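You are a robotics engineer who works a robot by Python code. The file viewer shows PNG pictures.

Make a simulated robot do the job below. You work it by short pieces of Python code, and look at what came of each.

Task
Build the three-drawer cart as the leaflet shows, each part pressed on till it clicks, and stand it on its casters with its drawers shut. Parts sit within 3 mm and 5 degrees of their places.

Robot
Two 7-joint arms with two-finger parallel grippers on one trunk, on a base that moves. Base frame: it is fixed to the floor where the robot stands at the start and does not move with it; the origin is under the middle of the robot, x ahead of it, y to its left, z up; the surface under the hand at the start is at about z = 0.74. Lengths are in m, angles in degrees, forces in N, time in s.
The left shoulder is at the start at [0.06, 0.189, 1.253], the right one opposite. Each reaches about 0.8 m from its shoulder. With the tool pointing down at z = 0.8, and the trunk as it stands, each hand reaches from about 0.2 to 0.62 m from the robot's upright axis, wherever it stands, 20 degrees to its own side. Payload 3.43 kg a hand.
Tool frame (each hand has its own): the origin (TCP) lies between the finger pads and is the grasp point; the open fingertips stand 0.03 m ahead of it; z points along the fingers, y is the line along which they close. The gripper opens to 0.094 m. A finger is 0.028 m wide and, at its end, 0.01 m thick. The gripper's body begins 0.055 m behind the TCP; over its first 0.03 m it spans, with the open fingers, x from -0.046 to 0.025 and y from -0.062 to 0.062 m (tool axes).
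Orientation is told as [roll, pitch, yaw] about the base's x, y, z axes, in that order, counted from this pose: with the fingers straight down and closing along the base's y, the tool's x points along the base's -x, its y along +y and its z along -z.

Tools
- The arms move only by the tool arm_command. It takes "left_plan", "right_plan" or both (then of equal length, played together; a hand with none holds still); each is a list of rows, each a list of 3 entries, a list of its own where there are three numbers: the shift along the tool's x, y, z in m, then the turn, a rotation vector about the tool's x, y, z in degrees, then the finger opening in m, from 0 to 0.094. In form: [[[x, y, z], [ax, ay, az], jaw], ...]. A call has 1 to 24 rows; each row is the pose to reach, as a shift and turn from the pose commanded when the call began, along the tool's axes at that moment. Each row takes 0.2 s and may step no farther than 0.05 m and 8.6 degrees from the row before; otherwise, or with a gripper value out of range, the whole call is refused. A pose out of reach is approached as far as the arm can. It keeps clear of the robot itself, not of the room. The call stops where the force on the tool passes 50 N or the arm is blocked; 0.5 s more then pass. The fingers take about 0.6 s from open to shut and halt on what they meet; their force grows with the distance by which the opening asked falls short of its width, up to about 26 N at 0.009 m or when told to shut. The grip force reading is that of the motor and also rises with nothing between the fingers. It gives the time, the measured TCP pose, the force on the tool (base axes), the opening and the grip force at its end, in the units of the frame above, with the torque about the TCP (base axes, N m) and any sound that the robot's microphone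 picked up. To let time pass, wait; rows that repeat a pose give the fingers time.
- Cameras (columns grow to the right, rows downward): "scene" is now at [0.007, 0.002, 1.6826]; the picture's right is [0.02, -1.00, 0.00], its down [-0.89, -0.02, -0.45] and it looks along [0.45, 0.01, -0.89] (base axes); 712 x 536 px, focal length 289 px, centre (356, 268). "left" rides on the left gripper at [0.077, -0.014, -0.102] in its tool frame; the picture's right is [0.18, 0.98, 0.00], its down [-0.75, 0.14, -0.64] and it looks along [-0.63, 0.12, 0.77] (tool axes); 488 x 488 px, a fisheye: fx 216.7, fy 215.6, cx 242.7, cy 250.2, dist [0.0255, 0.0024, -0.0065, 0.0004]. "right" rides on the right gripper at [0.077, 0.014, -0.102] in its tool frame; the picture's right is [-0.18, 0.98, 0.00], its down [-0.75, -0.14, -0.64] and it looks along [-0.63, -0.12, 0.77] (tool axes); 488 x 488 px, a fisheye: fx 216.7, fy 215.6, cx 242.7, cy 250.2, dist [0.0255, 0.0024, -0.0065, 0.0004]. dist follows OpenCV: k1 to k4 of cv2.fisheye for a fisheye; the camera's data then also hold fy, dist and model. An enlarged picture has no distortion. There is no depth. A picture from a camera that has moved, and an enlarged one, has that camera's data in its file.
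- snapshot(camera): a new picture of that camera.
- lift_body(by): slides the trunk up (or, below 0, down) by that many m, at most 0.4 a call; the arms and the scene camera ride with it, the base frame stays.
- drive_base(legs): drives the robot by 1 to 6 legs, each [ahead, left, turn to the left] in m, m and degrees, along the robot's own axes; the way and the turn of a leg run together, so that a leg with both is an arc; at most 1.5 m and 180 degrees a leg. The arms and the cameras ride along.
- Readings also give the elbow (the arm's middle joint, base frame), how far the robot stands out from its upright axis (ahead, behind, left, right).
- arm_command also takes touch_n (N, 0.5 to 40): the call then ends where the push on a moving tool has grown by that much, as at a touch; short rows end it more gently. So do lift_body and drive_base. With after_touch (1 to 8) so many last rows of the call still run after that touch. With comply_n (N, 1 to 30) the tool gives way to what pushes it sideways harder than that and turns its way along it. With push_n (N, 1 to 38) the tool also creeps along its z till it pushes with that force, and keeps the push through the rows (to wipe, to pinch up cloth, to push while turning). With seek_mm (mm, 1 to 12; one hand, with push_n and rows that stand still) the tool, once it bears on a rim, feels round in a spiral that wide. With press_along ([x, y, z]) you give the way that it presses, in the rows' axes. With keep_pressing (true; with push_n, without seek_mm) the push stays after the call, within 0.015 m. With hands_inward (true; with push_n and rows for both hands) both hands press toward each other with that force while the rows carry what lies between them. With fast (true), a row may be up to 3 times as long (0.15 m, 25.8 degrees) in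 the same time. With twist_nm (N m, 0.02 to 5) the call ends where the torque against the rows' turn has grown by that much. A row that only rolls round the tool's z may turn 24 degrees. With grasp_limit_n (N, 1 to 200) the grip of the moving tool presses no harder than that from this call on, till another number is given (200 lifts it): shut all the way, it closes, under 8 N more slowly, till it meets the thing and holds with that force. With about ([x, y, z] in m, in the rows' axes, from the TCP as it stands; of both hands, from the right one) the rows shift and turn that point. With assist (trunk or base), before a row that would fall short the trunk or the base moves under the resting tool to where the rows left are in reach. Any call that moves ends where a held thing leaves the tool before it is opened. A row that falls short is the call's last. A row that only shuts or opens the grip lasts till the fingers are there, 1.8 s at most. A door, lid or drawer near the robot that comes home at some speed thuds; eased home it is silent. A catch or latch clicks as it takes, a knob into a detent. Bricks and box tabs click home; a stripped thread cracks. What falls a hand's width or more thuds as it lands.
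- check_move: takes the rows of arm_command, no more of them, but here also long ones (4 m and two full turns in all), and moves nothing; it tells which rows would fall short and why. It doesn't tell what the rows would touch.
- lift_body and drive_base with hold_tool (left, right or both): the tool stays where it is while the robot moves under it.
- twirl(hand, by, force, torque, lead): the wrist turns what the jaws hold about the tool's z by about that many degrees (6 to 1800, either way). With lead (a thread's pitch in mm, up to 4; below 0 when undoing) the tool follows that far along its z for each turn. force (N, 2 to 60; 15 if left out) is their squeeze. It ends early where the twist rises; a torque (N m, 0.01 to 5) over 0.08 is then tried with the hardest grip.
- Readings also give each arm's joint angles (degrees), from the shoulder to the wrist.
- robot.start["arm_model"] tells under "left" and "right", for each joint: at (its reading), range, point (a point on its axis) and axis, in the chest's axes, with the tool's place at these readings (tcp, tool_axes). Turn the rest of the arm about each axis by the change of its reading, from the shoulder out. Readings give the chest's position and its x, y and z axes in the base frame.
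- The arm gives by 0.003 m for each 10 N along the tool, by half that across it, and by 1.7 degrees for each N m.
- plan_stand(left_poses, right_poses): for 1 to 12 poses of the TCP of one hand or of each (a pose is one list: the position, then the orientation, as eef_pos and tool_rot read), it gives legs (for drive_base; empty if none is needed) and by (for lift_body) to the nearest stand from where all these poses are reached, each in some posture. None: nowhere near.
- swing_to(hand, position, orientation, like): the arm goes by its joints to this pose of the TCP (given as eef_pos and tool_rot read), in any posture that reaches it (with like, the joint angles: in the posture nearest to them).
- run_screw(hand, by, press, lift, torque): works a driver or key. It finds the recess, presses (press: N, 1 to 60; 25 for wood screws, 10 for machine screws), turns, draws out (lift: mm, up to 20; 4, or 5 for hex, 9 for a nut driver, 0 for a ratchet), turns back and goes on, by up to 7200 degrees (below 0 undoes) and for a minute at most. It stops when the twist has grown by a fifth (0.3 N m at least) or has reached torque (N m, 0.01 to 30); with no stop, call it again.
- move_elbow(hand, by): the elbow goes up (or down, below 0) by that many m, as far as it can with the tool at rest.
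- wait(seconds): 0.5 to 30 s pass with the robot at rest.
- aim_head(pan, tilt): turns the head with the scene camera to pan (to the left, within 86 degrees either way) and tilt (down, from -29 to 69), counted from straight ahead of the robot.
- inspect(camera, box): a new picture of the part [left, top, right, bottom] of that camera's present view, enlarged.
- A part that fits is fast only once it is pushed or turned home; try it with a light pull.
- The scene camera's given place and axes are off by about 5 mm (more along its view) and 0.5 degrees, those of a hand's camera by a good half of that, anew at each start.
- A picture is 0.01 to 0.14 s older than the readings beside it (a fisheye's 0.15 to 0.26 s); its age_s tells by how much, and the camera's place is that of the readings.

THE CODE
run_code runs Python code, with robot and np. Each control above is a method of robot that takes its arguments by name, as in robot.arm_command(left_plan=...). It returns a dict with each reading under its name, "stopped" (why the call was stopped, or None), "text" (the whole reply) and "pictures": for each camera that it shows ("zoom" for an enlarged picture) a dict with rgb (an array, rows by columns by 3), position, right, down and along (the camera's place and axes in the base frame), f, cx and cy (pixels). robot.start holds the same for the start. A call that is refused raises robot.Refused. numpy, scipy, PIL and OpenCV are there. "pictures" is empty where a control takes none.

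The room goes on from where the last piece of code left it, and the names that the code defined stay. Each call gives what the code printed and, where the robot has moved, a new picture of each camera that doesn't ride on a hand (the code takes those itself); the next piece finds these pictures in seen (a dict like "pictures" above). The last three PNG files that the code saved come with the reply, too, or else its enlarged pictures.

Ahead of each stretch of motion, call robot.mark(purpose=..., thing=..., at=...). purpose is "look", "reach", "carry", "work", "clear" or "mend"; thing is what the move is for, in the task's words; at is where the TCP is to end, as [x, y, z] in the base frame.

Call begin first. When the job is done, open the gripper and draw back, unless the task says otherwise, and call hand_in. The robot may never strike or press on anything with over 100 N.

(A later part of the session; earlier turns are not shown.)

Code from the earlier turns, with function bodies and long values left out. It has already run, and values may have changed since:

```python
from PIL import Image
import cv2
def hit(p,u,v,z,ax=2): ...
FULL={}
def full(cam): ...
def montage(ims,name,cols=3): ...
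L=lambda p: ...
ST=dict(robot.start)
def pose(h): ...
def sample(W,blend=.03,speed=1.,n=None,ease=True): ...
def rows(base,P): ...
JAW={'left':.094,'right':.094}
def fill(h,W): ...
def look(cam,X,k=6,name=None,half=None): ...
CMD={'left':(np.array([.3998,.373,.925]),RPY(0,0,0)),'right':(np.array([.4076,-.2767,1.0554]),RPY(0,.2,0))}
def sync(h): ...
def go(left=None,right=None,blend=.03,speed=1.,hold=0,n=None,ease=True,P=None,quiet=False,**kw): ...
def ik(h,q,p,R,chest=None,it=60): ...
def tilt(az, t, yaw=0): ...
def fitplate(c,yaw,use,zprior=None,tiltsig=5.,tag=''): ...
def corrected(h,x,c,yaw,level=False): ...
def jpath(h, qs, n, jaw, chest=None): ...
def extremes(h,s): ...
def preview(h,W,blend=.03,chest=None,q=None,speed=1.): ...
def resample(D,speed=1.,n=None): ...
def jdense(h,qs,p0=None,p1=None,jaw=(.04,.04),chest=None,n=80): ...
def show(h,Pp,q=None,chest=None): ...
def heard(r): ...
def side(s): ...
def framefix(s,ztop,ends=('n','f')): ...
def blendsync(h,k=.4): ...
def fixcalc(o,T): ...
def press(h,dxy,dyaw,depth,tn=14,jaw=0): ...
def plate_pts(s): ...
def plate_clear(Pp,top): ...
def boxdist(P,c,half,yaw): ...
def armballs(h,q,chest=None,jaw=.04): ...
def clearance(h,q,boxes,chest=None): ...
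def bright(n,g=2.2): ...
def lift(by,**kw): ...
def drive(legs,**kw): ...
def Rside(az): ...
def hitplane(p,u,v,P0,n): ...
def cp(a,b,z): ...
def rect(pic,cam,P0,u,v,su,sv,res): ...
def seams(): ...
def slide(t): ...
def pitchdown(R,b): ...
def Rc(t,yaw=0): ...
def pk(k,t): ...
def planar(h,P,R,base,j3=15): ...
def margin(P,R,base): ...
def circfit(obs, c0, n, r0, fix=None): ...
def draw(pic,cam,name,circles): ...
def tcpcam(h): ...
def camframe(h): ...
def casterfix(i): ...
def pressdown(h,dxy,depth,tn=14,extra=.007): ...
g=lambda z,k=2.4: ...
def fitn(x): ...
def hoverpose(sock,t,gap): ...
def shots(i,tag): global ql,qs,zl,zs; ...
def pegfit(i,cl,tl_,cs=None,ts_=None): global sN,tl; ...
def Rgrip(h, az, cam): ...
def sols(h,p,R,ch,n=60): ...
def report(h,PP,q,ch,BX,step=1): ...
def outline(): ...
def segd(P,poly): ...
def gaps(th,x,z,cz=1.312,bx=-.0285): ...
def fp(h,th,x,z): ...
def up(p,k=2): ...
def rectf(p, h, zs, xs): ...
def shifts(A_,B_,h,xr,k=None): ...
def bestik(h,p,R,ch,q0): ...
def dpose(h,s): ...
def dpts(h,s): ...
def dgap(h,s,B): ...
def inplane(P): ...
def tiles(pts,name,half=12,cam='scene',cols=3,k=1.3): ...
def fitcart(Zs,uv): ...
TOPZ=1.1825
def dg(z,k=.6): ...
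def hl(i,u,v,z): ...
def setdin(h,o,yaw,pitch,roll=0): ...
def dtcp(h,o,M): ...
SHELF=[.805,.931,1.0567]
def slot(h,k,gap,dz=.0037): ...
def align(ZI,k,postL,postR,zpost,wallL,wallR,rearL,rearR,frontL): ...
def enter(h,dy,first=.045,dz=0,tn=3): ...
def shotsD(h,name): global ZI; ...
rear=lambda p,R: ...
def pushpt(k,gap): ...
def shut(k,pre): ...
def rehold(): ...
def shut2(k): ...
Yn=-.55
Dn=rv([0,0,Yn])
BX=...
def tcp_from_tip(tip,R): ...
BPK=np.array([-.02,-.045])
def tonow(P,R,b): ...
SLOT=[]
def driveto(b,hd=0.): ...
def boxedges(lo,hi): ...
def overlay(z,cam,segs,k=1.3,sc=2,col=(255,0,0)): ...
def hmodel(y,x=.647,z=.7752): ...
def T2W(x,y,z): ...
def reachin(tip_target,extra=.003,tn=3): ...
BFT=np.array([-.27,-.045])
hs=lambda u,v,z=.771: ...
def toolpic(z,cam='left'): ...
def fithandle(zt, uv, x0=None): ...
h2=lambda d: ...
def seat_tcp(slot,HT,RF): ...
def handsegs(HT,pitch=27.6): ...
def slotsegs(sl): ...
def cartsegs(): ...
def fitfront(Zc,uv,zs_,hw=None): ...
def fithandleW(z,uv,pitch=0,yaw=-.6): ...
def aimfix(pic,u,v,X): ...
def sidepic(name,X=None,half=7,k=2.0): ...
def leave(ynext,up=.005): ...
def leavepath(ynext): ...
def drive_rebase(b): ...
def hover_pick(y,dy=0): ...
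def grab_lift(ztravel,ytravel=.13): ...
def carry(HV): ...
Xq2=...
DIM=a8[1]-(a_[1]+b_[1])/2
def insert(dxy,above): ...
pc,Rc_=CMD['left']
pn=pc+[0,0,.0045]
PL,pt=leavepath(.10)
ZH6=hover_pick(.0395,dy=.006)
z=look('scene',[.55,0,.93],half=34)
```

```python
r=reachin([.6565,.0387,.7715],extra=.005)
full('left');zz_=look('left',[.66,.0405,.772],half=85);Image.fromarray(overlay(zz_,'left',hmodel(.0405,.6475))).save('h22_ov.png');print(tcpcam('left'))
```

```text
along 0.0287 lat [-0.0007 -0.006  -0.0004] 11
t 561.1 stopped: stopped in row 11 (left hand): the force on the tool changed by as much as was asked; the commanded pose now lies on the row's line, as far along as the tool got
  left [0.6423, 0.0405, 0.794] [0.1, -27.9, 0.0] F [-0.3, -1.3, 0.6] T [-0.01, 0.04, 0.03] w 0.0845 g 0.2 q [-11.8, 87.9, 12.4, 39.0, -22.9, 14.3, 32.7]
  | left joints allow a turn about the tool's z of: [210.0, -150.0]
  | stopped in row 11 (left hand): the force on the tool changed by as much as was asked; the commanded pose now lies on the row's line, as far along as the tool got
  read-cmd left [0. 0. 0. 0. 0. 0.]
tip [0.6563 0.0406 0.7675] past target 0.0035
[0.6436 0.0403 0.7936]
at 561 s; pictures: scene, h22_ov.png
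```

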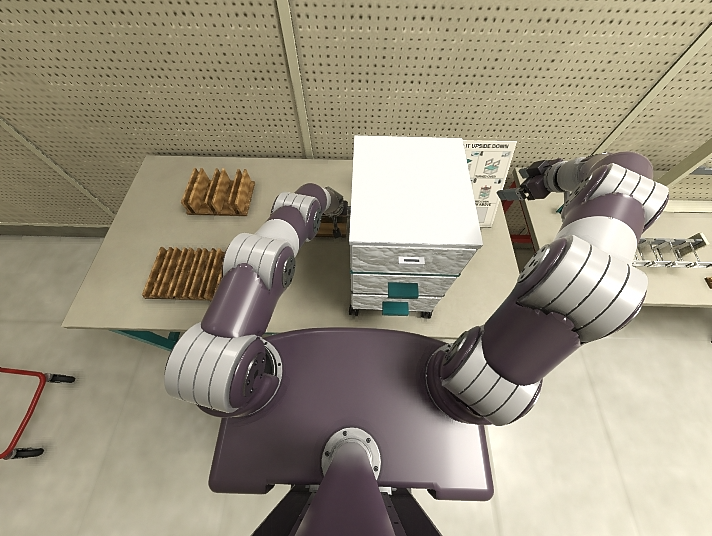

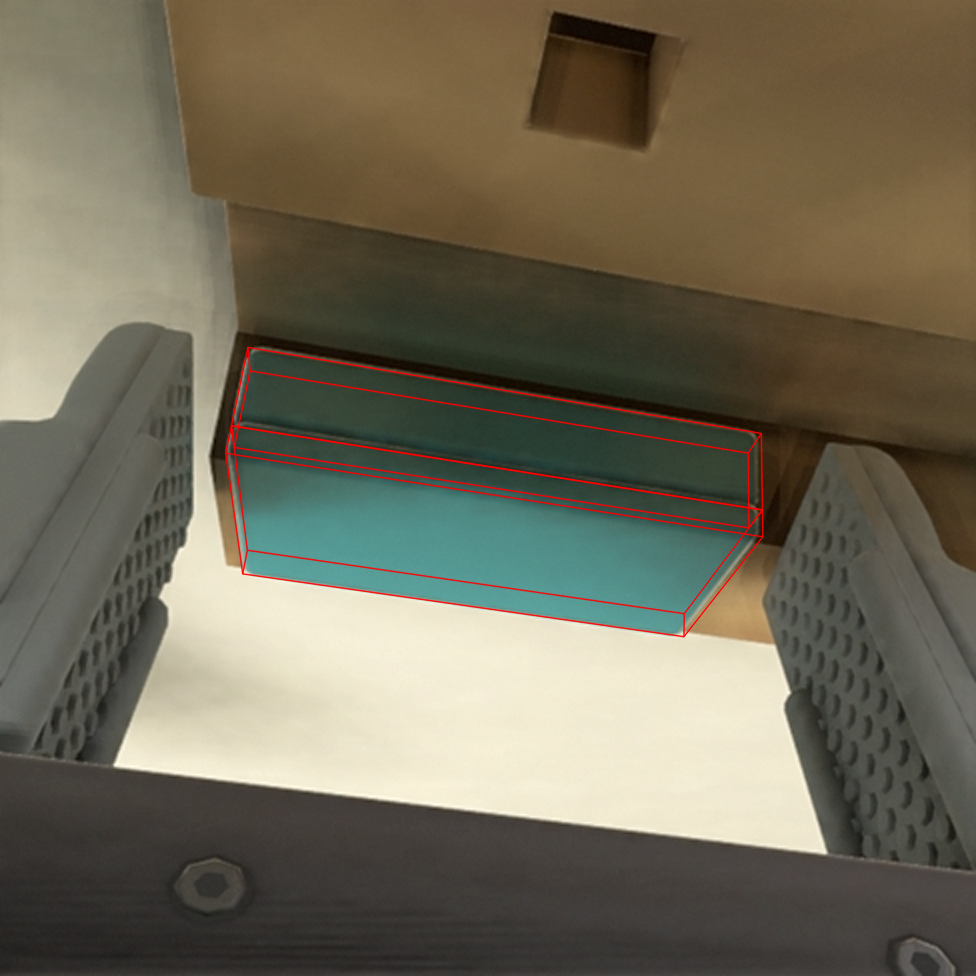

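```python
pc,Rc_=CMD['left'];pn=pc-.0014*Rc_[:,2]
r=go(P={'left':[(pn,Rc_,JAW['left'])]},quiet=True)
out=grab_lift(1.02,.125)
if out is not None and abs(ST['left_width']-.0714)<.0006:
    GRIP3,PL=out
    report('left',PL,np.array(ST['left_joint angles']),None,BX,step=2)
    robot.mark(purpose='carry',thing='third handle',at=[.232,-.154,1.16])
    r=go(P={'left':PL},hold=1)
    full('left');ZL12=look('left',pose('left')[0]+.035*pose('left')[1][:,2],half=62);ZT12=toolpic(ZL12)
    Image.fromarray(overlay(ZL12,'left',[],k=1.2)).save('h23_l.png')
    if .069<r['left_width']<.074: r=drive_rebase(BFT)
```

```text
t 562.3 stopped: None
  left [0.641, 0.04, 0.7962] [0.1, -27.9, -0.1] F [0.5, 0.3, -0.4] T [0.01, -0.03, 0.01] w 0.0715 g 26.3 q [-11.8, 86.9, 13.2, 39.7, -23.5, 13.8, 33.3]
  | left_mean force: [-0.06, -0.06, 0.14]
  | right_mean force: [0.22, 0.05, 0.15]
  | left joints allow a turn about the tool's z of: [210.0, -150.0]
  read-cmd left [-0.6 -0.5  1.  -0.   0.  -0.1]
grip [0.641  0.04   0.7962] [  0.1 -27.9  -0.1]
[0.642 0.04  0.798] [-12.  87.  13.  40. -23.  14.  33.] 0.000 cart 0.012(body) brk 0.163(mid) table 0.093(cam) tip 0.119 0.430 0.032
[0.642 0.04  0.81 ] [-12.  84.  14.  42. -24.  14.  33.] 0.000 cart 0.012(body) brk 0.165(mid) table 0.105(cam) tip 0.119 0.428 0.044
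[0.641 0.043 0.841] [-12.  77.  17.  47. -24.  13.  34.] 0.000 cart 0.014(body) brk 0.175(mid) table 0.136(cam) tip 0.120 0.423 0.074
[0.617 0.073 0.911] [ -8.  61.  17.  64. -13.  15.  20.] 0.000 cart 0.044(body) brk 0.223(mid) table 0.211(body) tip 0.126 0.410 0.143
[0.591 0.106 0.979] [-5. 49. 16. 74. -4. 22.  8.] 0.000 cart 0.076(body) brk 0.265(mid) table 0.283(body) tip 0.144 0.404 0.211
[0.575 0.125 1.02 ] [-2. 43. 15. 78. -1. 28.  3.] 0.000 cart 0.096(body) brk 0.280(upper) table 0.326(body) tip 0.160 0.402 0.251
t 565.2 stopped: None
  left [0.5757, 0.1245, 1.0206] [0.0, -15.9, -0.2] F [0.4, 1.0, 0.2] T [0.0, 0.0, 0.01] w 0.0715 g 25.9 q [-2.4, 42.0, 15.9, 77.9, -1.2, 28.2, 3.1]
  | left joints allow a turn about the tool's z of: [170.0, -170.0]
  read-cmd left [ 0.7 -0.5  0.6  0.   0.1 -0.2]
t 567.4 stopped: None
  left [0.3243, 0.1153, 1.0223] [0.0, -16.0, -0.5] F [0.6, 0.2, -0.6] T [0.02, 0.0, 0.0] w 0.0715 g 25.7 q [-2.4, 41.9, 16.0, 77.9, -1.2, 28.2, 3.1]
  right [0.3089, -0.4892, 1.0479] [-17.8, -35.5, 53.5] F [0.7, -0.3, 0.2] T [0.02, 0.02, 0.01] w 0.0802 g 0.1 q [37.1, 36.7, 45.3, 42.4, 49.9, 46.9, -117.7]
base [-0.2693 -0.0528 -0.4   ] [array([ 1.7, 10.5,  2.3]), array([6.7, 5. , 3.5])]
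at 567 s; pictures: scene, h23_l.png
```

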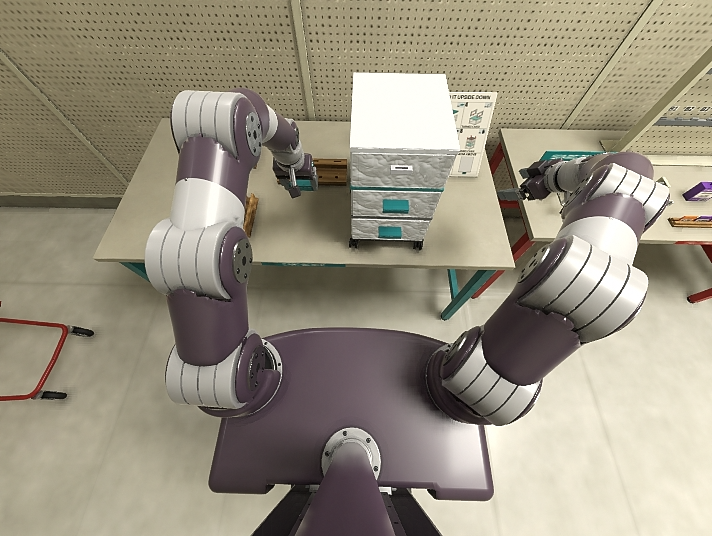

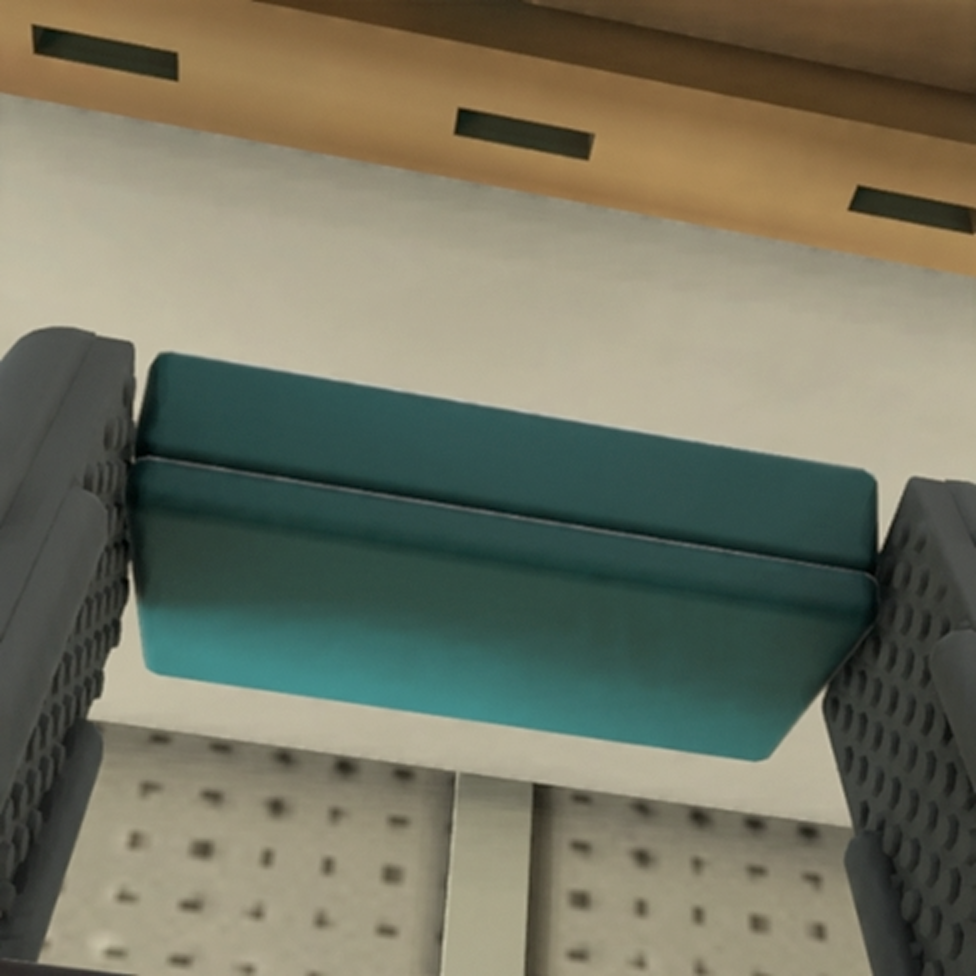

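```python
x12=fithandle(ZT12,h2(dict(sl=(880,575),sr=(134,455),lbl=(876,472),lbr=(157,348),ftl=(768,764),ftr=(148,671))))
RF=Rc(27.9,-.55)
def carry(HV,t1=5,t2=14):
    p_,R_=pose('left');CMD['left']=(p_+[.001,0,0],CMD['left'][1])
    z0=p_[2];W_=fill('left',[([.2,.075,z0+.65*(HV[2]-z0)],Rc(t1),None),([.185,-.06,HV[2]+.003],Rc(t2),None),([.195,HV[1],HV[2]+.003],Rc(27,-.5),None),(HV,RF,None)])
    PL=sample(W_,blend=[.06,.05,.025],speed=.9)
    report('left',PL,np.array(ST['left_joint angles']),None,BX,step=1)
    rc=robot.check_move(left_plan=rows(CMD['left'],PL));print(rc['text']);return PL,rc
HV=np.array([.2295,-.1541,1.1765])
PL,rc=carry(HV,15,22)
if 'every row is in reach' in rc['text']:
    robot.mark(purpose='carry',thing='third handle',at=[.23,-.154,1.159])
    r=go(P={'left':PL},hold=2)
    Xq3=Xq2+[.001,0,.126]
    ZR7=sidepic('h24_r.png',Xq3,half=10,k=1.6)
    full('left');ZL13=look('left',pose('left')[0]+.03*pose('left')[1][:,2],half=62);Image.fromarray(overlay(ZL13,'left',[],k=1.1)).save('h24_l.png')
```

```text
handle in tool [ 0.0047  0.0013  0.0212 25.8819] res [-0.4  0.3  0.3  0.2  0.2 -0.7  0.4  0.2  0.3 -0.7 -1.   0.6]
[0.309 0.11  1.035] [-3. 38. 17. 81. -2. 28.  5.] 0.000 cart 0.079(body) brk 0.177(body) table 0.341(body) tip 0.141 0.243 0.267
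[0.279 0.1   1.059] [-5. 31. 18. 88. -3. 27.  7.] 0.000 cart 0.069(body) brk 0.167(body) table 0.365(body) tip 0.131 0.230 0.290
[0.249 0.091 1.083] [-6. 23. 19. 95. -4. 27. 10.] 0.000 cart 0.059(body) brk 0.158(body) table 0.390(body) tip 0.122 0.220 0.314
[0.221 0.077 1.107] [ -9.  17.  19. 100.  -5.  29.  13.] 0.000 cart 0.049(body) brk 0.149(body) table 0.414(body) tip 0.115 0.207 0.338
[0.202 0.051 1.129] [-14.  12.  19. 104.  -8.  30.  20.] 0.000 cart 0.047(body) brk 0.135(body) table 0.438(body) tip 0.102 0.186 0.361
[0.194 0.017 1.147] [-19.  10.  18. 104. -11.  32.  29.] 0.000 cart 0.059(body) brk 0.120(body) table 0.455(body) tip 0.083 0.155 0.378
[ 0.19  -0.019  1.162] [-25.  10.  17. 102. -15.  34.  37.] 0.000 cart 0.073(body) brk 0.114(body) table 0.470(body) tip 0.072 0.123 0.394
[ 0.188 -0.057  1.174] [-31.  11.  16.  99. -19.  36.  45.] 0.000 cart 0.085(body) brk 0.117(body) table 0.480(body) tip 0.072 0.092 0.406
[ 0.189 -0.095  1.179] [-36.  14.  15.  95. -23.  38.  52.] 0.000 cart 0.090(body) brk 0.122(body) table 0.484(body) tip 0.069 0.066 0.412
[ 0.193 -0.135  1.179] [-41.  19.  15.  89. -26.  40.  59.] 0.000 cart 0.089(body) brk 0.123(body) table 0.482(body) tip 0.064 0.052 0.413
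[ 0.214 -0.154  1.178] [-41.  24.  13.  84. -27.  41.  59.] 0.000 cart 0.077(body) brk 0.113(body) table 0.477(body) tip 0.042 0.032 0.411
[ 0.23  -0.154  1.176] [-40.  26.  12.  81. -27.  42.  57.] 0.000 cart 0.069(body) brk 0.104(body) table 0.474(body) tip 0.026 0.019 0.410
every row is in reach
t 570.5 stopped: None
  left [0.2278, -0.1542, 1.1757] [0.0, -27.6, -0.9] F [0.3, 0.2, 0.3] T [0.0, 0.0, 0.0] w 0.0715 g 25.9 q [-40.4, 24.5, 14.1, 81.2, -26.9, 41.2, 57.3]
  | left_mean force: [1.12, -0.37, 0.16]
  | right_mean force: [-0.07, -0.02, -0.04]
  | left joints allow a turn about the tool's z of: [230.0, -110.0]
  read-cmd left [-1.7 -0.1 -0.8  0.   0.3 -0.3]
at 571 s; pictures: scene, h24_r.png, h24_l.png
```

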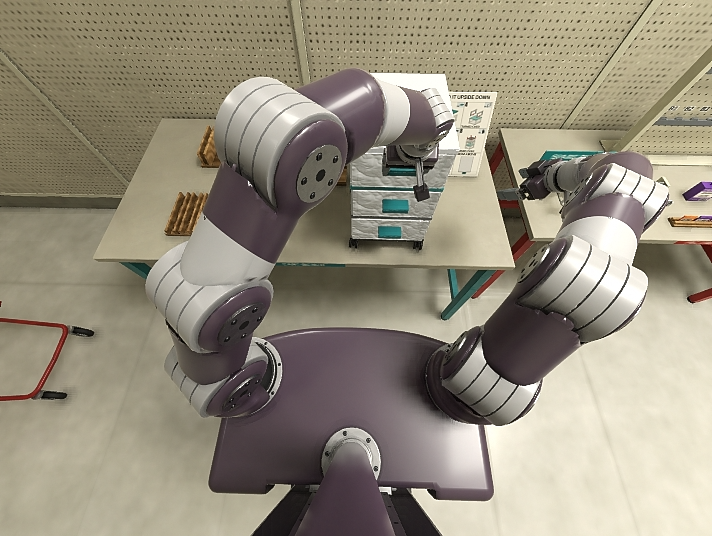

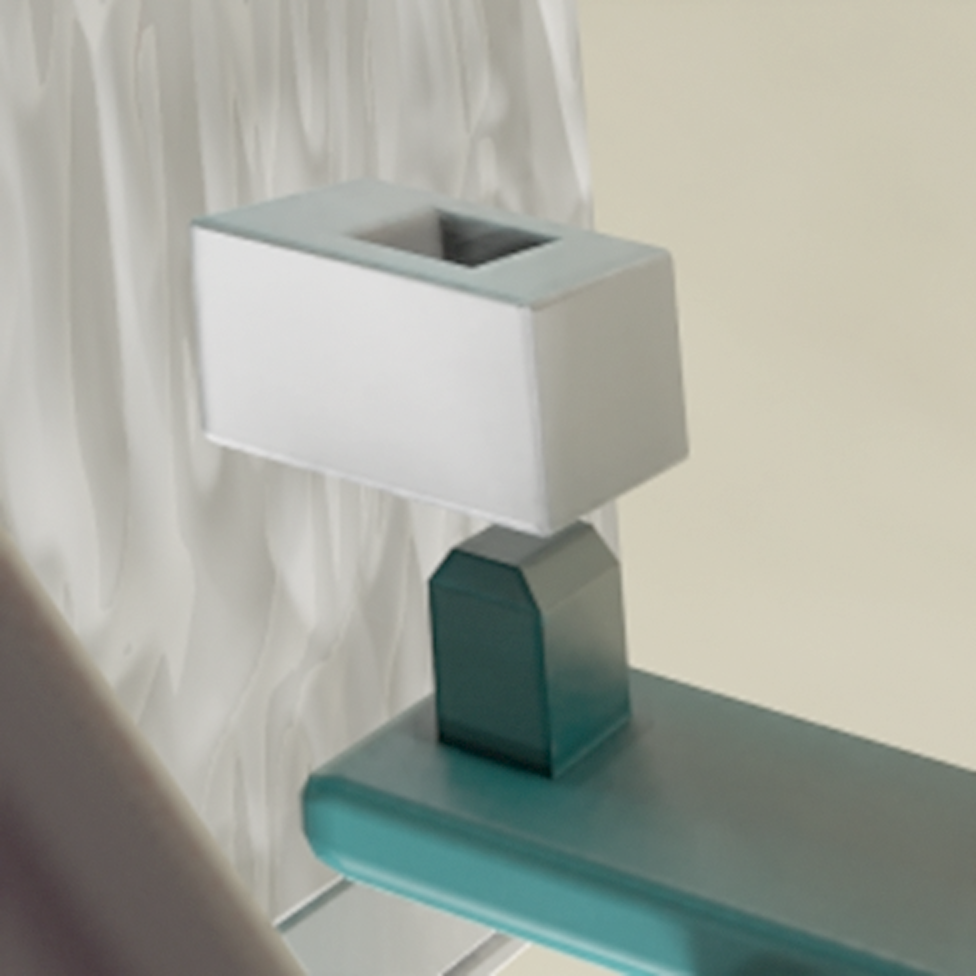

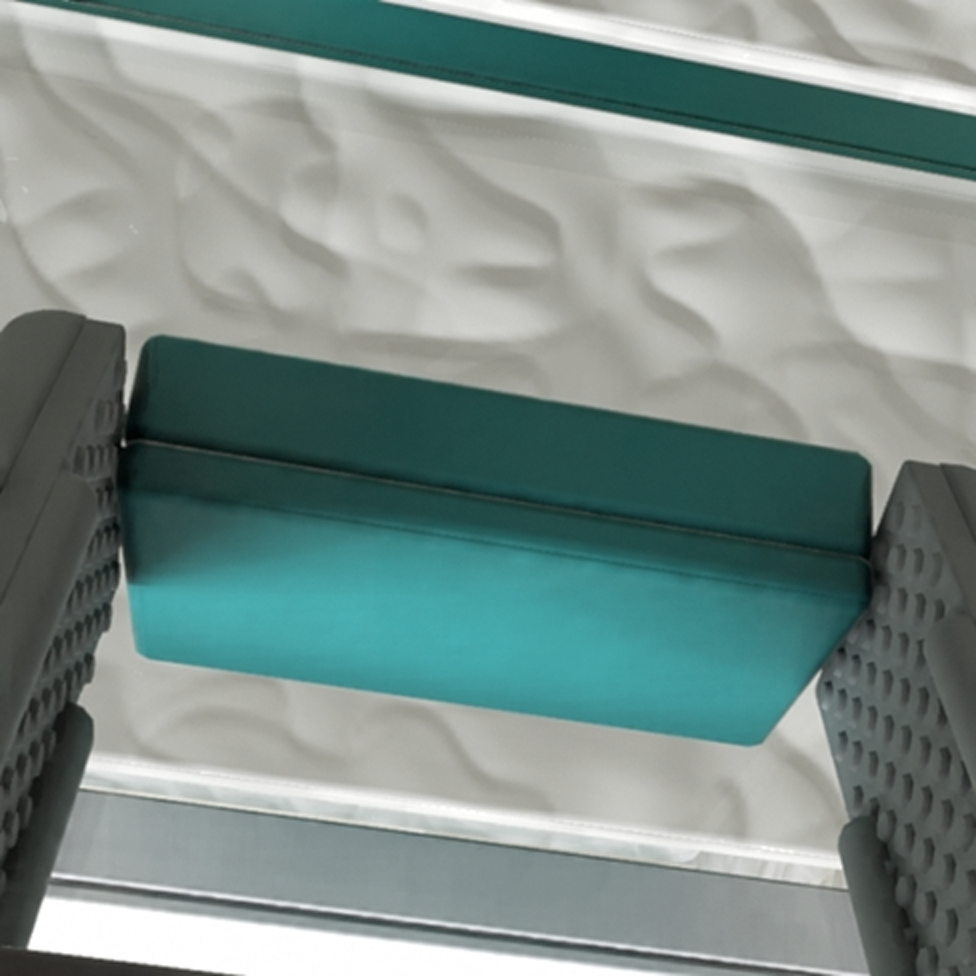

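```python
xh13=fithandleW(ZL13,h2(dict(sl=(874,561),sr=(122,437),lbl=(871,455),lbr=(146,331),ftl=(760,749),ftr=(138,655))))
a13=hit(L(ZL13),403/2-.25,224/2-.25,xh13[0]+.0345+.0041,0);dy=a13[1]-DIM-(xh13[1]-.0002);print('dy to go',dy,'dz check',a13[2]-xh13[2])
if abs(dy)<.003:
    robot.mark(purpose='work',thing='third handle',at=[.23,-.154,1.159])
    r=insert((.0021,float(dy)+.0002),.0045)
    z=sidepic('h25_r.png',Xq3,half=20,k=1.4)
```

```text
handle [ 0.2342 -0.1532  1.1553 -0.9622 -0.4248] res [-0.1  0.6  0.4  1.5  0.5 -0.3  0.1 -0.5  0.  -1.5 -1.1 -0.1 -1.3]
dy to go -0.0004996742184943115 dz check -0.0700223149019239
t 572.2 stopped: None
  left [0.2309, -0.1542, 1.1632] [0.0, -27.6, -0.8] F [0.3, -0.6, -0.6] T [-0.01, 0.01, 0.0] w 0.0715 g 25.3 q [-40.2, 25.3, 15.0, 81.3, -27.8, 39.6, 58.4]
  | left joints allow a turn about the tool's z of: [230.0, -110.0]
  read-cmd left [-0.7  0.2 -1.8  0.   0.3 -0.2]
in 0.0080 None
t 573.4 stopped: None
  left [0.2303, -0.1538, 1.1597] [0.1, -28.1, -0.9] F [-1.0, 2.2, 10.1] T [0.08, -0.19, 0.04] w 0.0715 g 25.8 q [-40.3, 25.5, 15.6, 81.4, -28.8, 38.8, 59.5]
  | left joints allow a turn about the tool's z of: [230.0, -110.0]
  | heard: snap
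  read-cmd left [-1.3  0.6  4.7  0.1 -0.2 -0.3]
in 0.0115 snap
at 574 s; pictures: scene, h25_r.png
```

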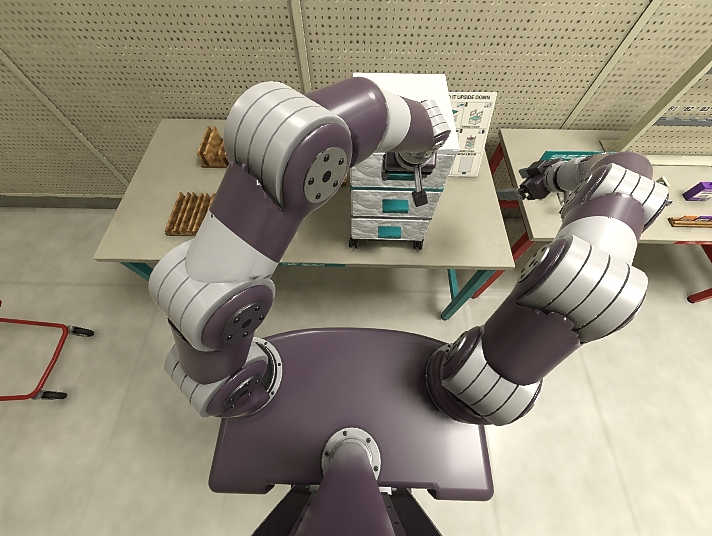

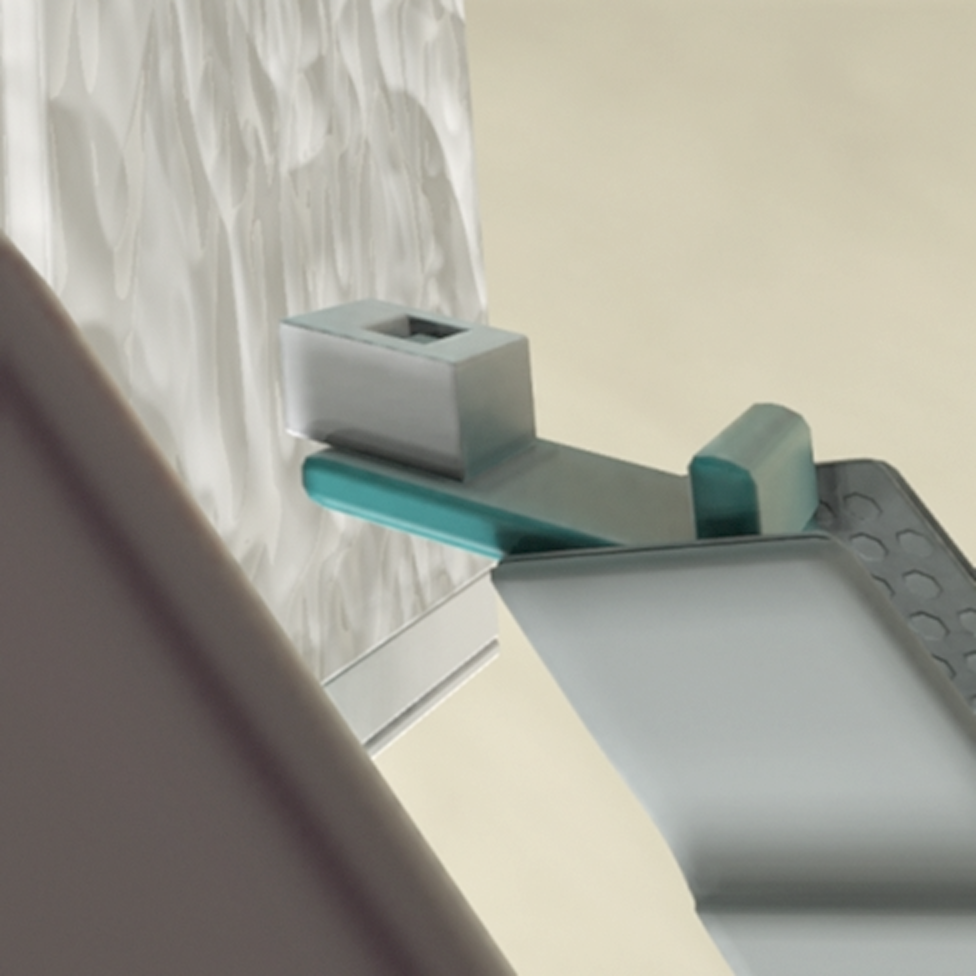

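```python
robot.mark(purpose='clear',thing='third handle',at=[.195,-.154,1.18])
pc,Rc_=CMD['left'];pn=pc+[0,0,.004]
go(P={'left':[(pn,Rc_,JAW['left']),(pn,Rc_,.084)]})
CMD['left']=(pose('left')[0],CMD['left'][1])
pR=full('right');Image.fromarray(cv2.resize(g(pR,1.1),None,fx=2,fy=2,interpolation=cv2.INTER_CUBIC)).save('h26_r.png')
Zp=[look('right',cp(-.14,-.122,z_),half=13) for z_ in(.805,.865,.925,.99,1.05,1.1)]
montage([overlay(z,'right',[],k=.8,sc=1) for z in Zp],'h26_p.png',cols=3)
```

```text
t 574.4 stopped: None
  left [0.2291, -0.153, 1.159] [0.1, -27.6, -0.8] F [-0.3, 0.5, -0.5] T [-0.02, 0.01, 0.01] w 0.0839 g 0.0 q [-40.3, 25.6, 15.4, 81.3, -28.1, 39.1, 58.9]
  | left joints allow a turn about the tool's z of: [230.0, -110.0]
  read-cmd left [-2.5  1.4  0.   0.1  0.3 -0.2]
at 574 s; pictures: scene, h26_r.png, h26_p.png
```

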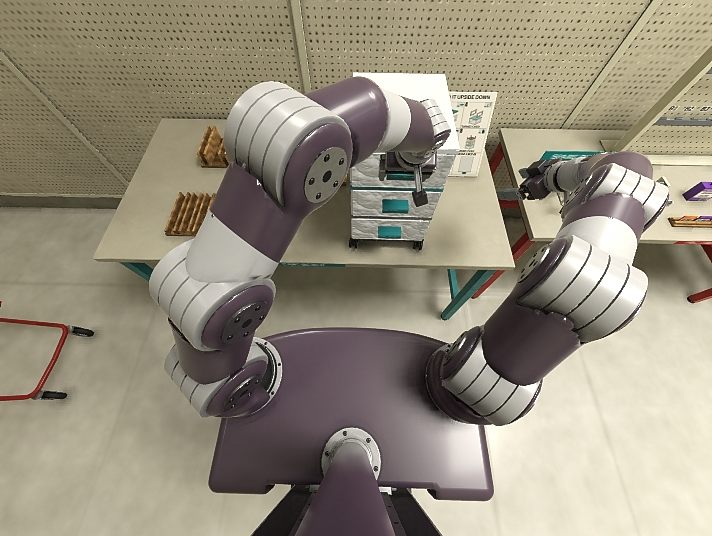

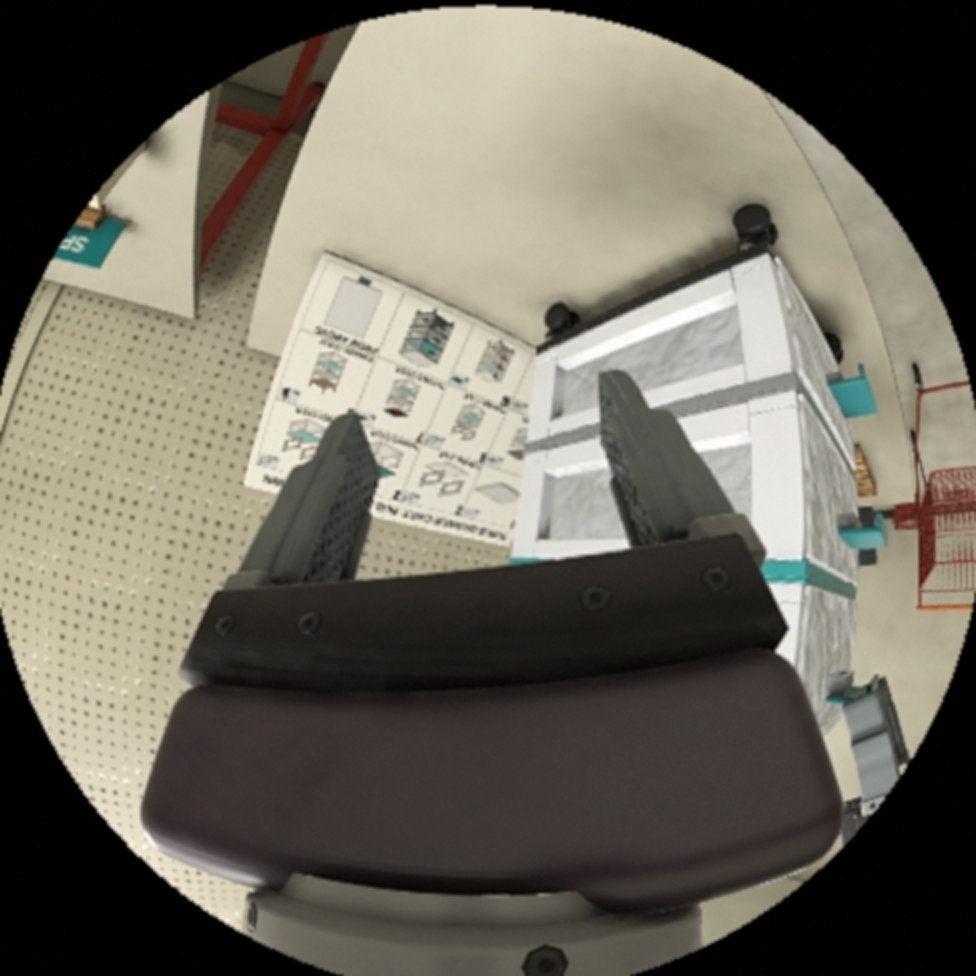

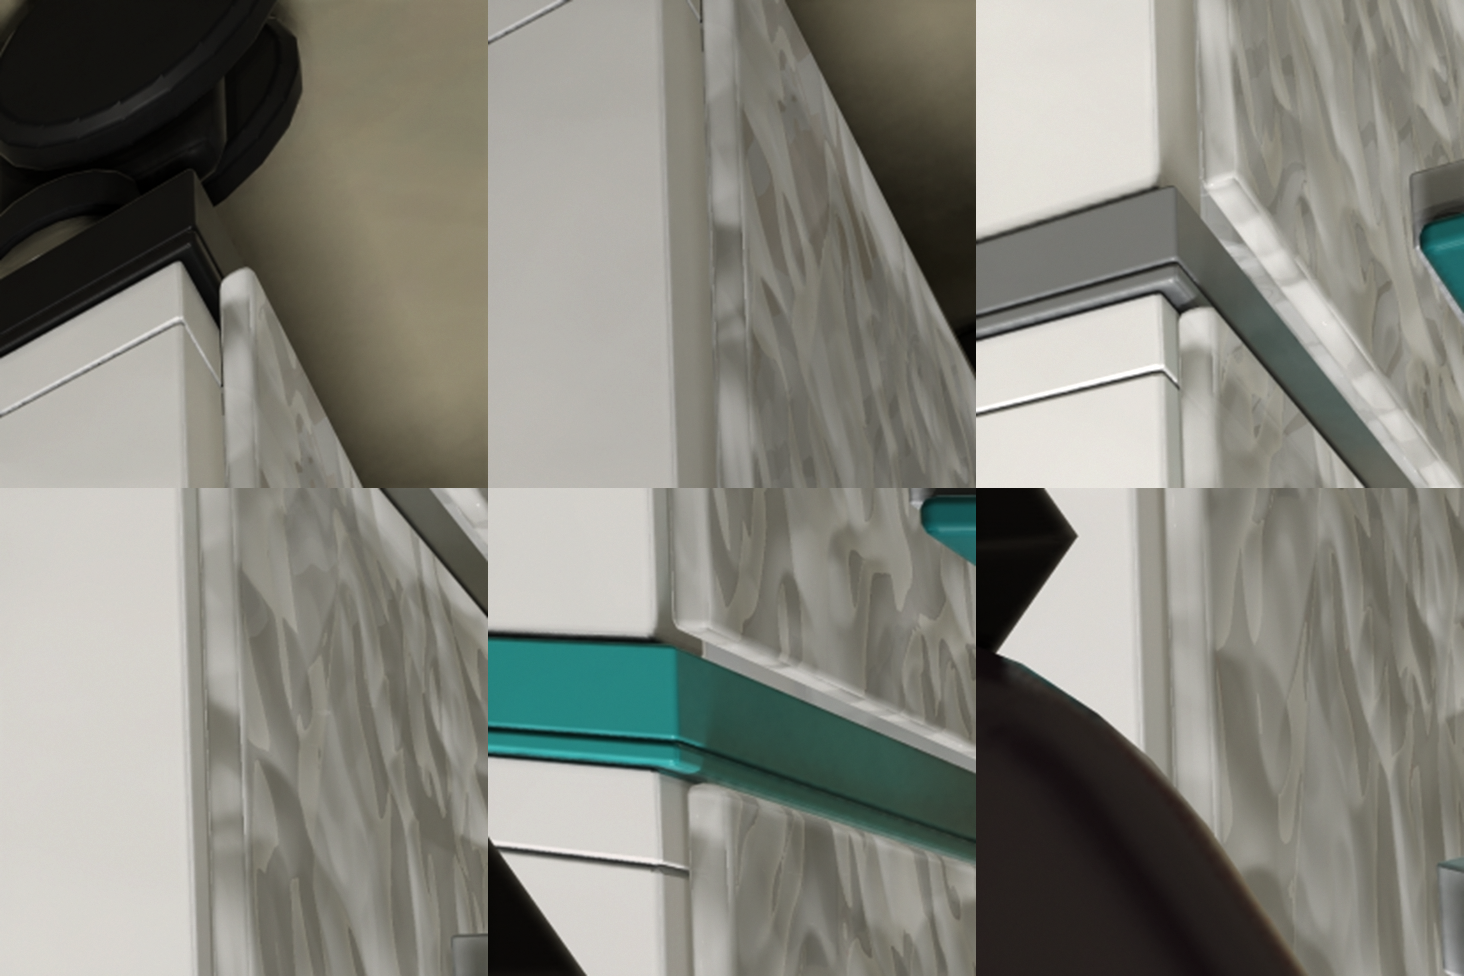

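```python
sync('right')
RHOLD=tilt(18,38,62);tipH=np.array([.395,-.245,TOPZ+.008+.012])
PH_=tcp_from_tip(tipH,RHOLD)
W_=fill('right',[([.335,-.43,1.2],tilt(20,39,52),.03),([.36,-.33,1.255],RHOLD,0),(PH_+[0,0,.02],RHOLD,0),(PH_,RHOLD,0)])
PR=sample(W_,blend=[.05,.04,.015],speed=.9)
qq=np.array(ST['right_joint angles']);BL,NL=armballs('left',np.array(ST['left_joint angles']))
for s in PR:
    qq,e_=ik('right',qq,s[0],s[1]);BR_,NR_=armballs('right',qq);D_=np.linalg.norm(BR_[:,None,:3]-BL[None,:,:3],axis=2)-BR_[:,None,3]-BL[None,:,3];i_,j_=np.unravel_index(D_.argmin(),D_.shape)
    cs=[s[0]+s[1]@[x,y,.03] for x in(-.014,.014) for y in(-.01-s[2]/2,.01+s[2]/2)]
    print(np.round(s[0],3),np.round(qq),'%.3f'%e_,clearance('right',qq,{'cart':BX['cart']}),'tips %.3f'%boxdist(np.array(cs),np.array(BX['cart'][0]),np.array(BX['cart'][1]),Yn).min(),'arms %.3f'%D_.min(),NR_[i_],NL[j_])
rc=robot.check_move(right_plan=rows(CMD['right'],PR));print(rc['text'])
```

```text
[ 0.313 -0.481  1.066] [  36.   34.   45.   44.   49.   47. -116.] 0.000 cart 0.141(body) tips 0.151 arms 0.167 mid fore
[ 0.319 -0.468  1.102] [  34.   30.   44.   46.   46.   47. -112.] 0.000 cart 0.127(body) tips 0.142 arms 0.161 mid fore
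[ 0.325 -0.454  1.137] [  32.   26.   42.   48.   44.   48. -108.] 0.000 cart 0.113(body) tips 0.132 arms 0.156 mid fore
[ 0.331 -0.439  1.172] [  30.   23.   40.   49.   41.   49. -104.] 0.000 cart 0.104(body) tips 0.122 arms 0.152 mid fore
[ 0.338 -0.417  1.202] [  27.   21.   38.   50.   37.   49. -100.] 0.000 cart 0.098(body) tips 0.104 arms 0.144 body body
[ 0.346 -0.386  1.224] [ 23.  19.  37.  51.  34.  49. -97.] 0.000 cart 0.095(body) tips 0.079 arms 0.122 body body
[ 0.354 -0.353  1.242] [ 19.  18.  36.  51.  30.  48. -94.] 0.000 cart 0.092(body) tips 0.060 arms 0.102 body body
[ 0.363 -0.317  1.251] [ 14.  17.  35.  51.  27.  47. -89.] 0.000 cart 0.082(body) tips 0.048 arms 0.087 body body
[ 0.371 -0.28   1.249] [  9.  17.  35.  50.  24.  45. -84.] 0.000 cart 0.073(body) tips 0.033 arms 0.074 body body
[ 0.377 -0.252  1.241] [  6.  18.  36.  50.  22.  43. -80.] 0.000 cart 0.065(body) tips 0.025 arms 0.061 body body
[ 0.377 -0.251  1.226] [  6.  17.  38.  51.  22.  41. -81.] 0.000 cart 0.049(body) tips 0.010 arms 0.054 body body
every row is in reach
at 574 s; pictures: scene
```

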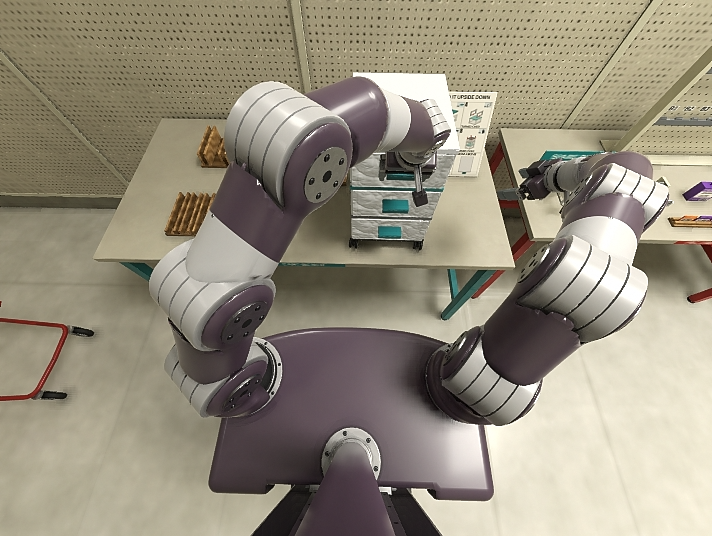

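```python
robot.mark(purpose='reach',thing='cart top (to steady it)',at=(PH_-[0,0,.011]).tolist())
r=go(P={'right':PR},quiet=True)
pc,Rc_=CMD['right']
r=go(P={'right':[(pc-[0,0,z],Rc_,0) for z in(.004,.007,.009,.011,.013,.015,.017,.019)]},touch_n=4)
sync('left');CMD['left']=(CMD['left'][0],RF)
full('left')
def gaps(k,name):
    Z_=[look('left',cp(-.143,b,SHELF[k]),half=12) for b in(.119,-.119)];return [overlay(z,'left',[],k=1.0,sc=1) for z in Z_]
GA=gaps(2,'');montage(GA,'h27_g.png',cols=2)
print(tcpcam('left'))
```

```text
t 578.8 stopped: stopped in row 7 (right hand): the force on the tool changed by as much as was asked; the commanded pose now lies on the row's line, as far along as the tool got
  right [0.3767, -0.2487, 1.2152] [-28.6, -26.8, 68.8] F [-0.4, -0.4, 2.8] T [-0.03, -0.03, 0.0] w 0.0001 g 20.5 q [5.9, 17.2, 37.9, 53.4, 24.4, 38.3, -82.8]
  | right joints allow a turn about the tool's z of: [260.0, -90.0]
  | stopped in row 7 (right hand): the force on the tool changed by as much as was asked; the commanded pose now lies on the row's line, as far along as the tool got
  read-cmd right [0. 0. 0. 0. 0. 0.]
[ 0.2306 -0.1531  1.1579]
at 579 s; pictures: scene, h27_g.png
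```

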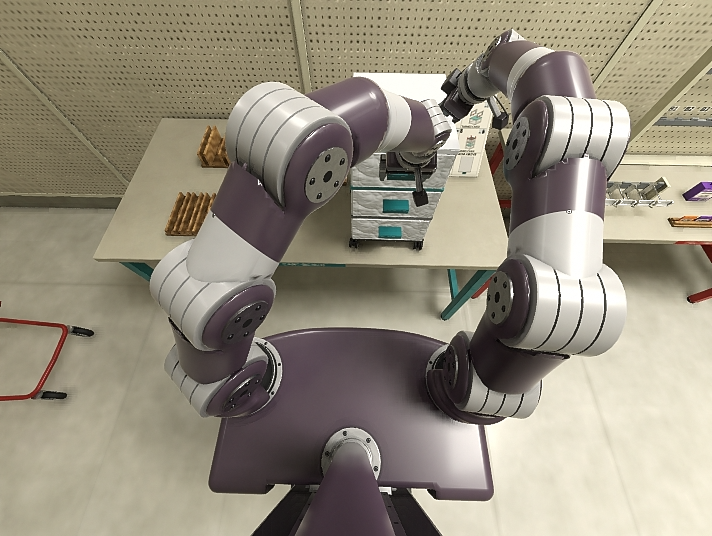

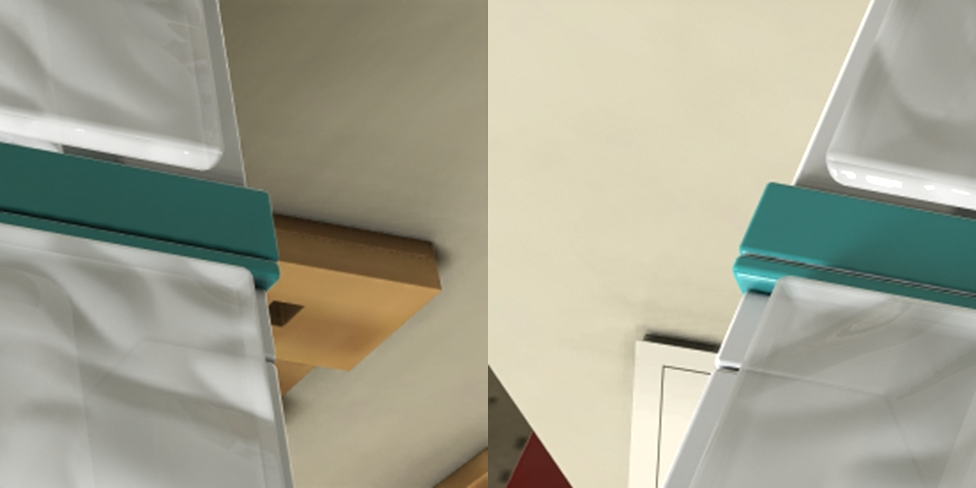

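```python
def firm(dz=.0018):
    pc,Rc_=CMD['right'];r=go(P={'right':[(pc-[0,0,dz],Rc_,0)]},quiet=True);print('hold',r['right_force']);return r
def pushx(free,total,tn=3.5):
    pc,Rc_=CMD['left'];x0=pose('left')[0][0];xs=[];s=0
    while s<free-.004: s+=.004;xs.append(s)
    while s<total: s+=.002;xs.append(s)
    r=go(P={'left':[(pc+Dn@[x,0,0],Rc_,JAW['left']) for x in xs]},touch_n=tn);print('travel %.4f'%(pose('left')[0][0]-x0),'right F',r['right_force'],r.get('heard'));return r
robot.mark(purpose='work',thing='top drawer',at=[.248,-.154,1.159])
firm()
r=pushx(.014,.026)
full('left');GB=gaps(2,'');montage(GA+GB,'h28_g.png',cols=2)
```

```text
hold [-0.2, 0.4, 4.1]
t 581.7 stopped: stopped in row 10 (left hand): the force on the tool changed by as much as was asked; the commanded pose now lies on the row's line, as far along as the tool got
  left [0.2502, -0.1546, 1.158] [0.1, -27.6, -0.8] F [0.3, -0.1, -0.6] T [-0.02, -0.02, -0.02] w 0.0839 g 0.1 q [-38.7, 29.1, 13.9, 77.3, -26.4, 40.4, 55.6]
  | left joints allow a turn about the tool's z of: [220.0, -120.0]
  | stopped in row 10 (left hand): the force on the tool changed by as much as was asked; the commanded pose now lies on the row's line, as far along as the tool got
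  read-cmd left [0. 0. 0. 0. 0. 0.]
travel 0.0211 right F [1.2, 0.0, 0.9] None
at 582 s; pictures: scene, h28_g.png
```

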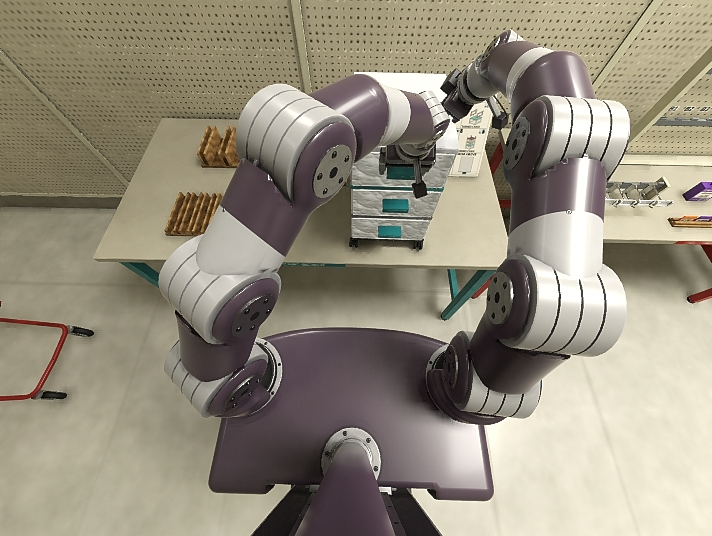

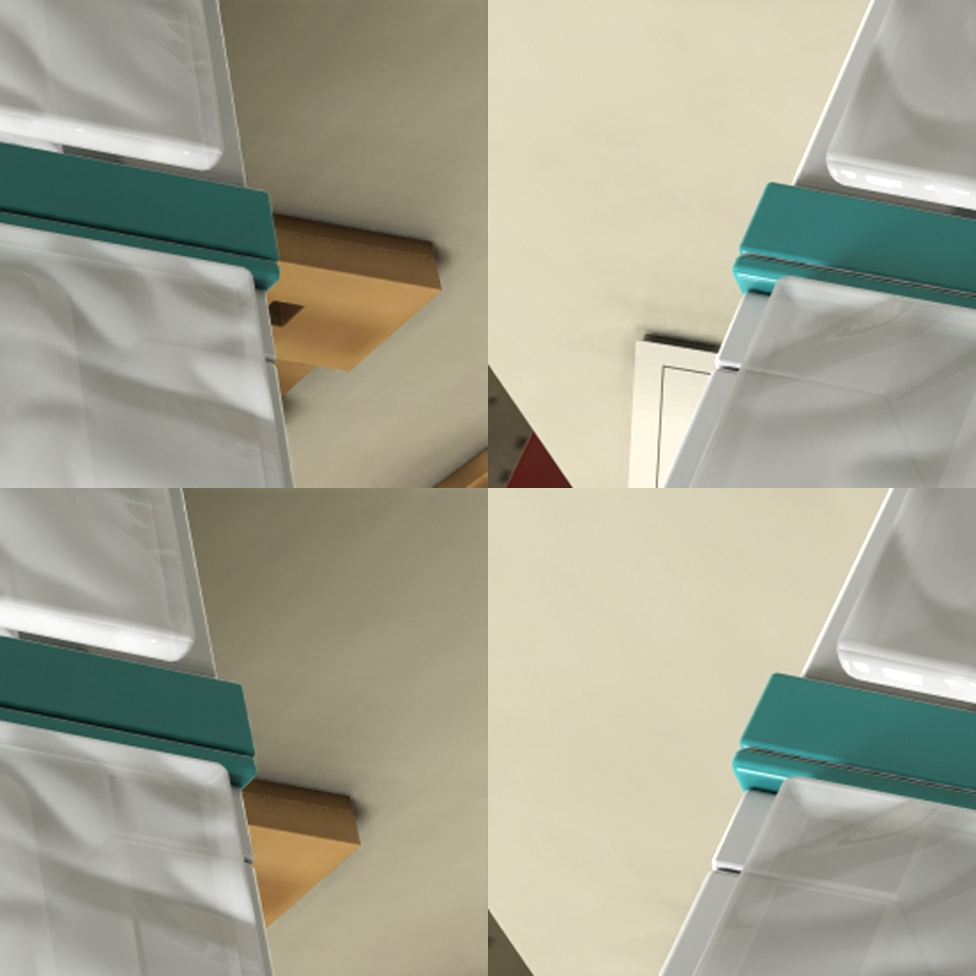

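```python
sync('left');pc=CMD['left'][0];RB=Rc(38,-.55)
PB=np.array([.2305,-.1532,.874])
W_=fill('left',[(pc+[-.062,0,.004],RF,None),([.183,-.1535,1.0],Rc(33,-.55),None),([.18,PB[1],PB[2]+.004],RB,None),(PB,RB,None)])
PL=sample(W_,blend=[.018,.03,.025],speed=.9)
BXH=dict(cart=BX['cart'],**{'h%d'%k_:([.2535,-.154,s+.0705],[.019,.036,.0095],Yn) for k_,s in enumerate(SHELF)})
qq=np.array(ST['left_joint angles']);BR_,NR_=armballs('right',np.array(ST['right_joint angles']))
for s in PL:
    qq,e_=ik('left',qq,s[0],s[1]);BL,NL=armballs('left',qq);D_=np.linalg.norm(BR_[:,None,:3]-BL[None,:,:3],axis=2)-BR_[:,None,3]-BL[None,:,3]
    cs=np.array([s[0]+s[1]@[x,y,z_] for x in(-.014,0,.014) for y in(-.043,.043) for z_ in np.linspace(-.05,.03,9)])
    print(np.round(s[0],3),np.round(qq),'%.3f'%e_,clearance('left',qq,BXH),'fing',[round(float(boxdist(cs,np.array(b[0]),np.array(b[1]),Yn).min()),3) for b in BXH.values()],'arms %.3f'%D_.min())
rc=robot.check_move(left_plan=rows(CMD['left'],PL));print(rc['text'])
```

```text
[ 0.229 -0.155  1.159] [-40.  26.  16.  81. -28.  39.  59.] 0.000 cart 0.054(body) h0 0.316(body) h1 0.193(body) h2 0.078(body) fing [0.015, 0.241, 0.116, 0.006] arms 0.047
[ 0.191 -0.155  1.156] [-44.  20.  19.  88. -32.  37.  67.] 0.000 cart 0.077(body) h0 0.321(body) h1 0.203(body) h2 0.094(body) fing [0.052, 0.241, 0.119, 0.018] arms 0.054
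[ 0.187 -0.154  1.117] [-45.  20.  24.  89. -41.  32.  77.] 0.000 cart 0.070(body) h0 0.285(body) h1 0.172(body) h2 0.062(body) fing [0.056, 0.205, 0.086, 0.029] arms 0.074
[ 0.186 -0.154  1.078] [-45.  22.  29.  88. -51.  28.  88.] 0.000 cart 0.072(body) h0 0.248(body) h1 0.138(body) h2 0.039(body) fing [0.057, 0.167, 0.054, 0.049] arms 0.076
[ 0.184 -0.154  1.039] [-46.  23.  37.  84. -62.  25. 100.] 0.000 cart 0.075(body) h0 0.213(body) h1 0.107(body) h2 0.041(body) fing [0.058, 0.13, 0.026, 0.07] arms 0.076
[ 0.183 -0.154  1.   ] [-46.  25.  45.  78. -73.  24. 112.] 0.000 cart 0.078(body) h0 0.180(body) h1 0.074(body) h2 0.063(body) fing [0.059, 0.095, 0.026, 0.096] arms 0.083
[ 0.182 -0.153  0.961] [-47.  27.  53.  71. -82.  25. 122.] 0.000 cart 0.081(body) h0 0.148(body) h1 0.051(body) h2 0.087(body) fing [0.059, 0.063, 0.047, 0.128] arms 0.096
[ 0.181 -0.153  0.922] [-47.  31.  60.  62. -90.  26. 131.] 0.000 cart 0.084(body) h0 0.118(body) h1 0.049(body) h2 0.117(wrist) fing [0.06, 0.033, 0.071, 0.164] arms 0.109
[ 0.186 -0.153  0.884] [-47.  38.  63.  54. -95.  27. 136.] 0.000 cart 0.081(body) h0 0.084(body) h1 0.058(body) h2 0.139(wrist) fing [0.054, 0.02, 0.091, 0.198] arms 0.121
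[ 0.215 -0.153  0.875] [-44.  44.  58.  50. -95.  25. 133.] 0.000 cart 0.052(body) h0 0.063(body) h1 0.042(body) h2 0.123(wrist) fing [0.025, 0.007, 0.079, 0.198] arms 0.134
[ 0.23  -0.153  0.874] [-43.  47.  55.  49. -93.  25. 130.] 0.000 cart 0.037(body) h0 0.050(body) h1 0.030(body) h2 0.110(fore) fing [0.01, 0.006, 0.074, 0.197] arms 0.140
every row is in reach
at 582 s; pictures: scene
```

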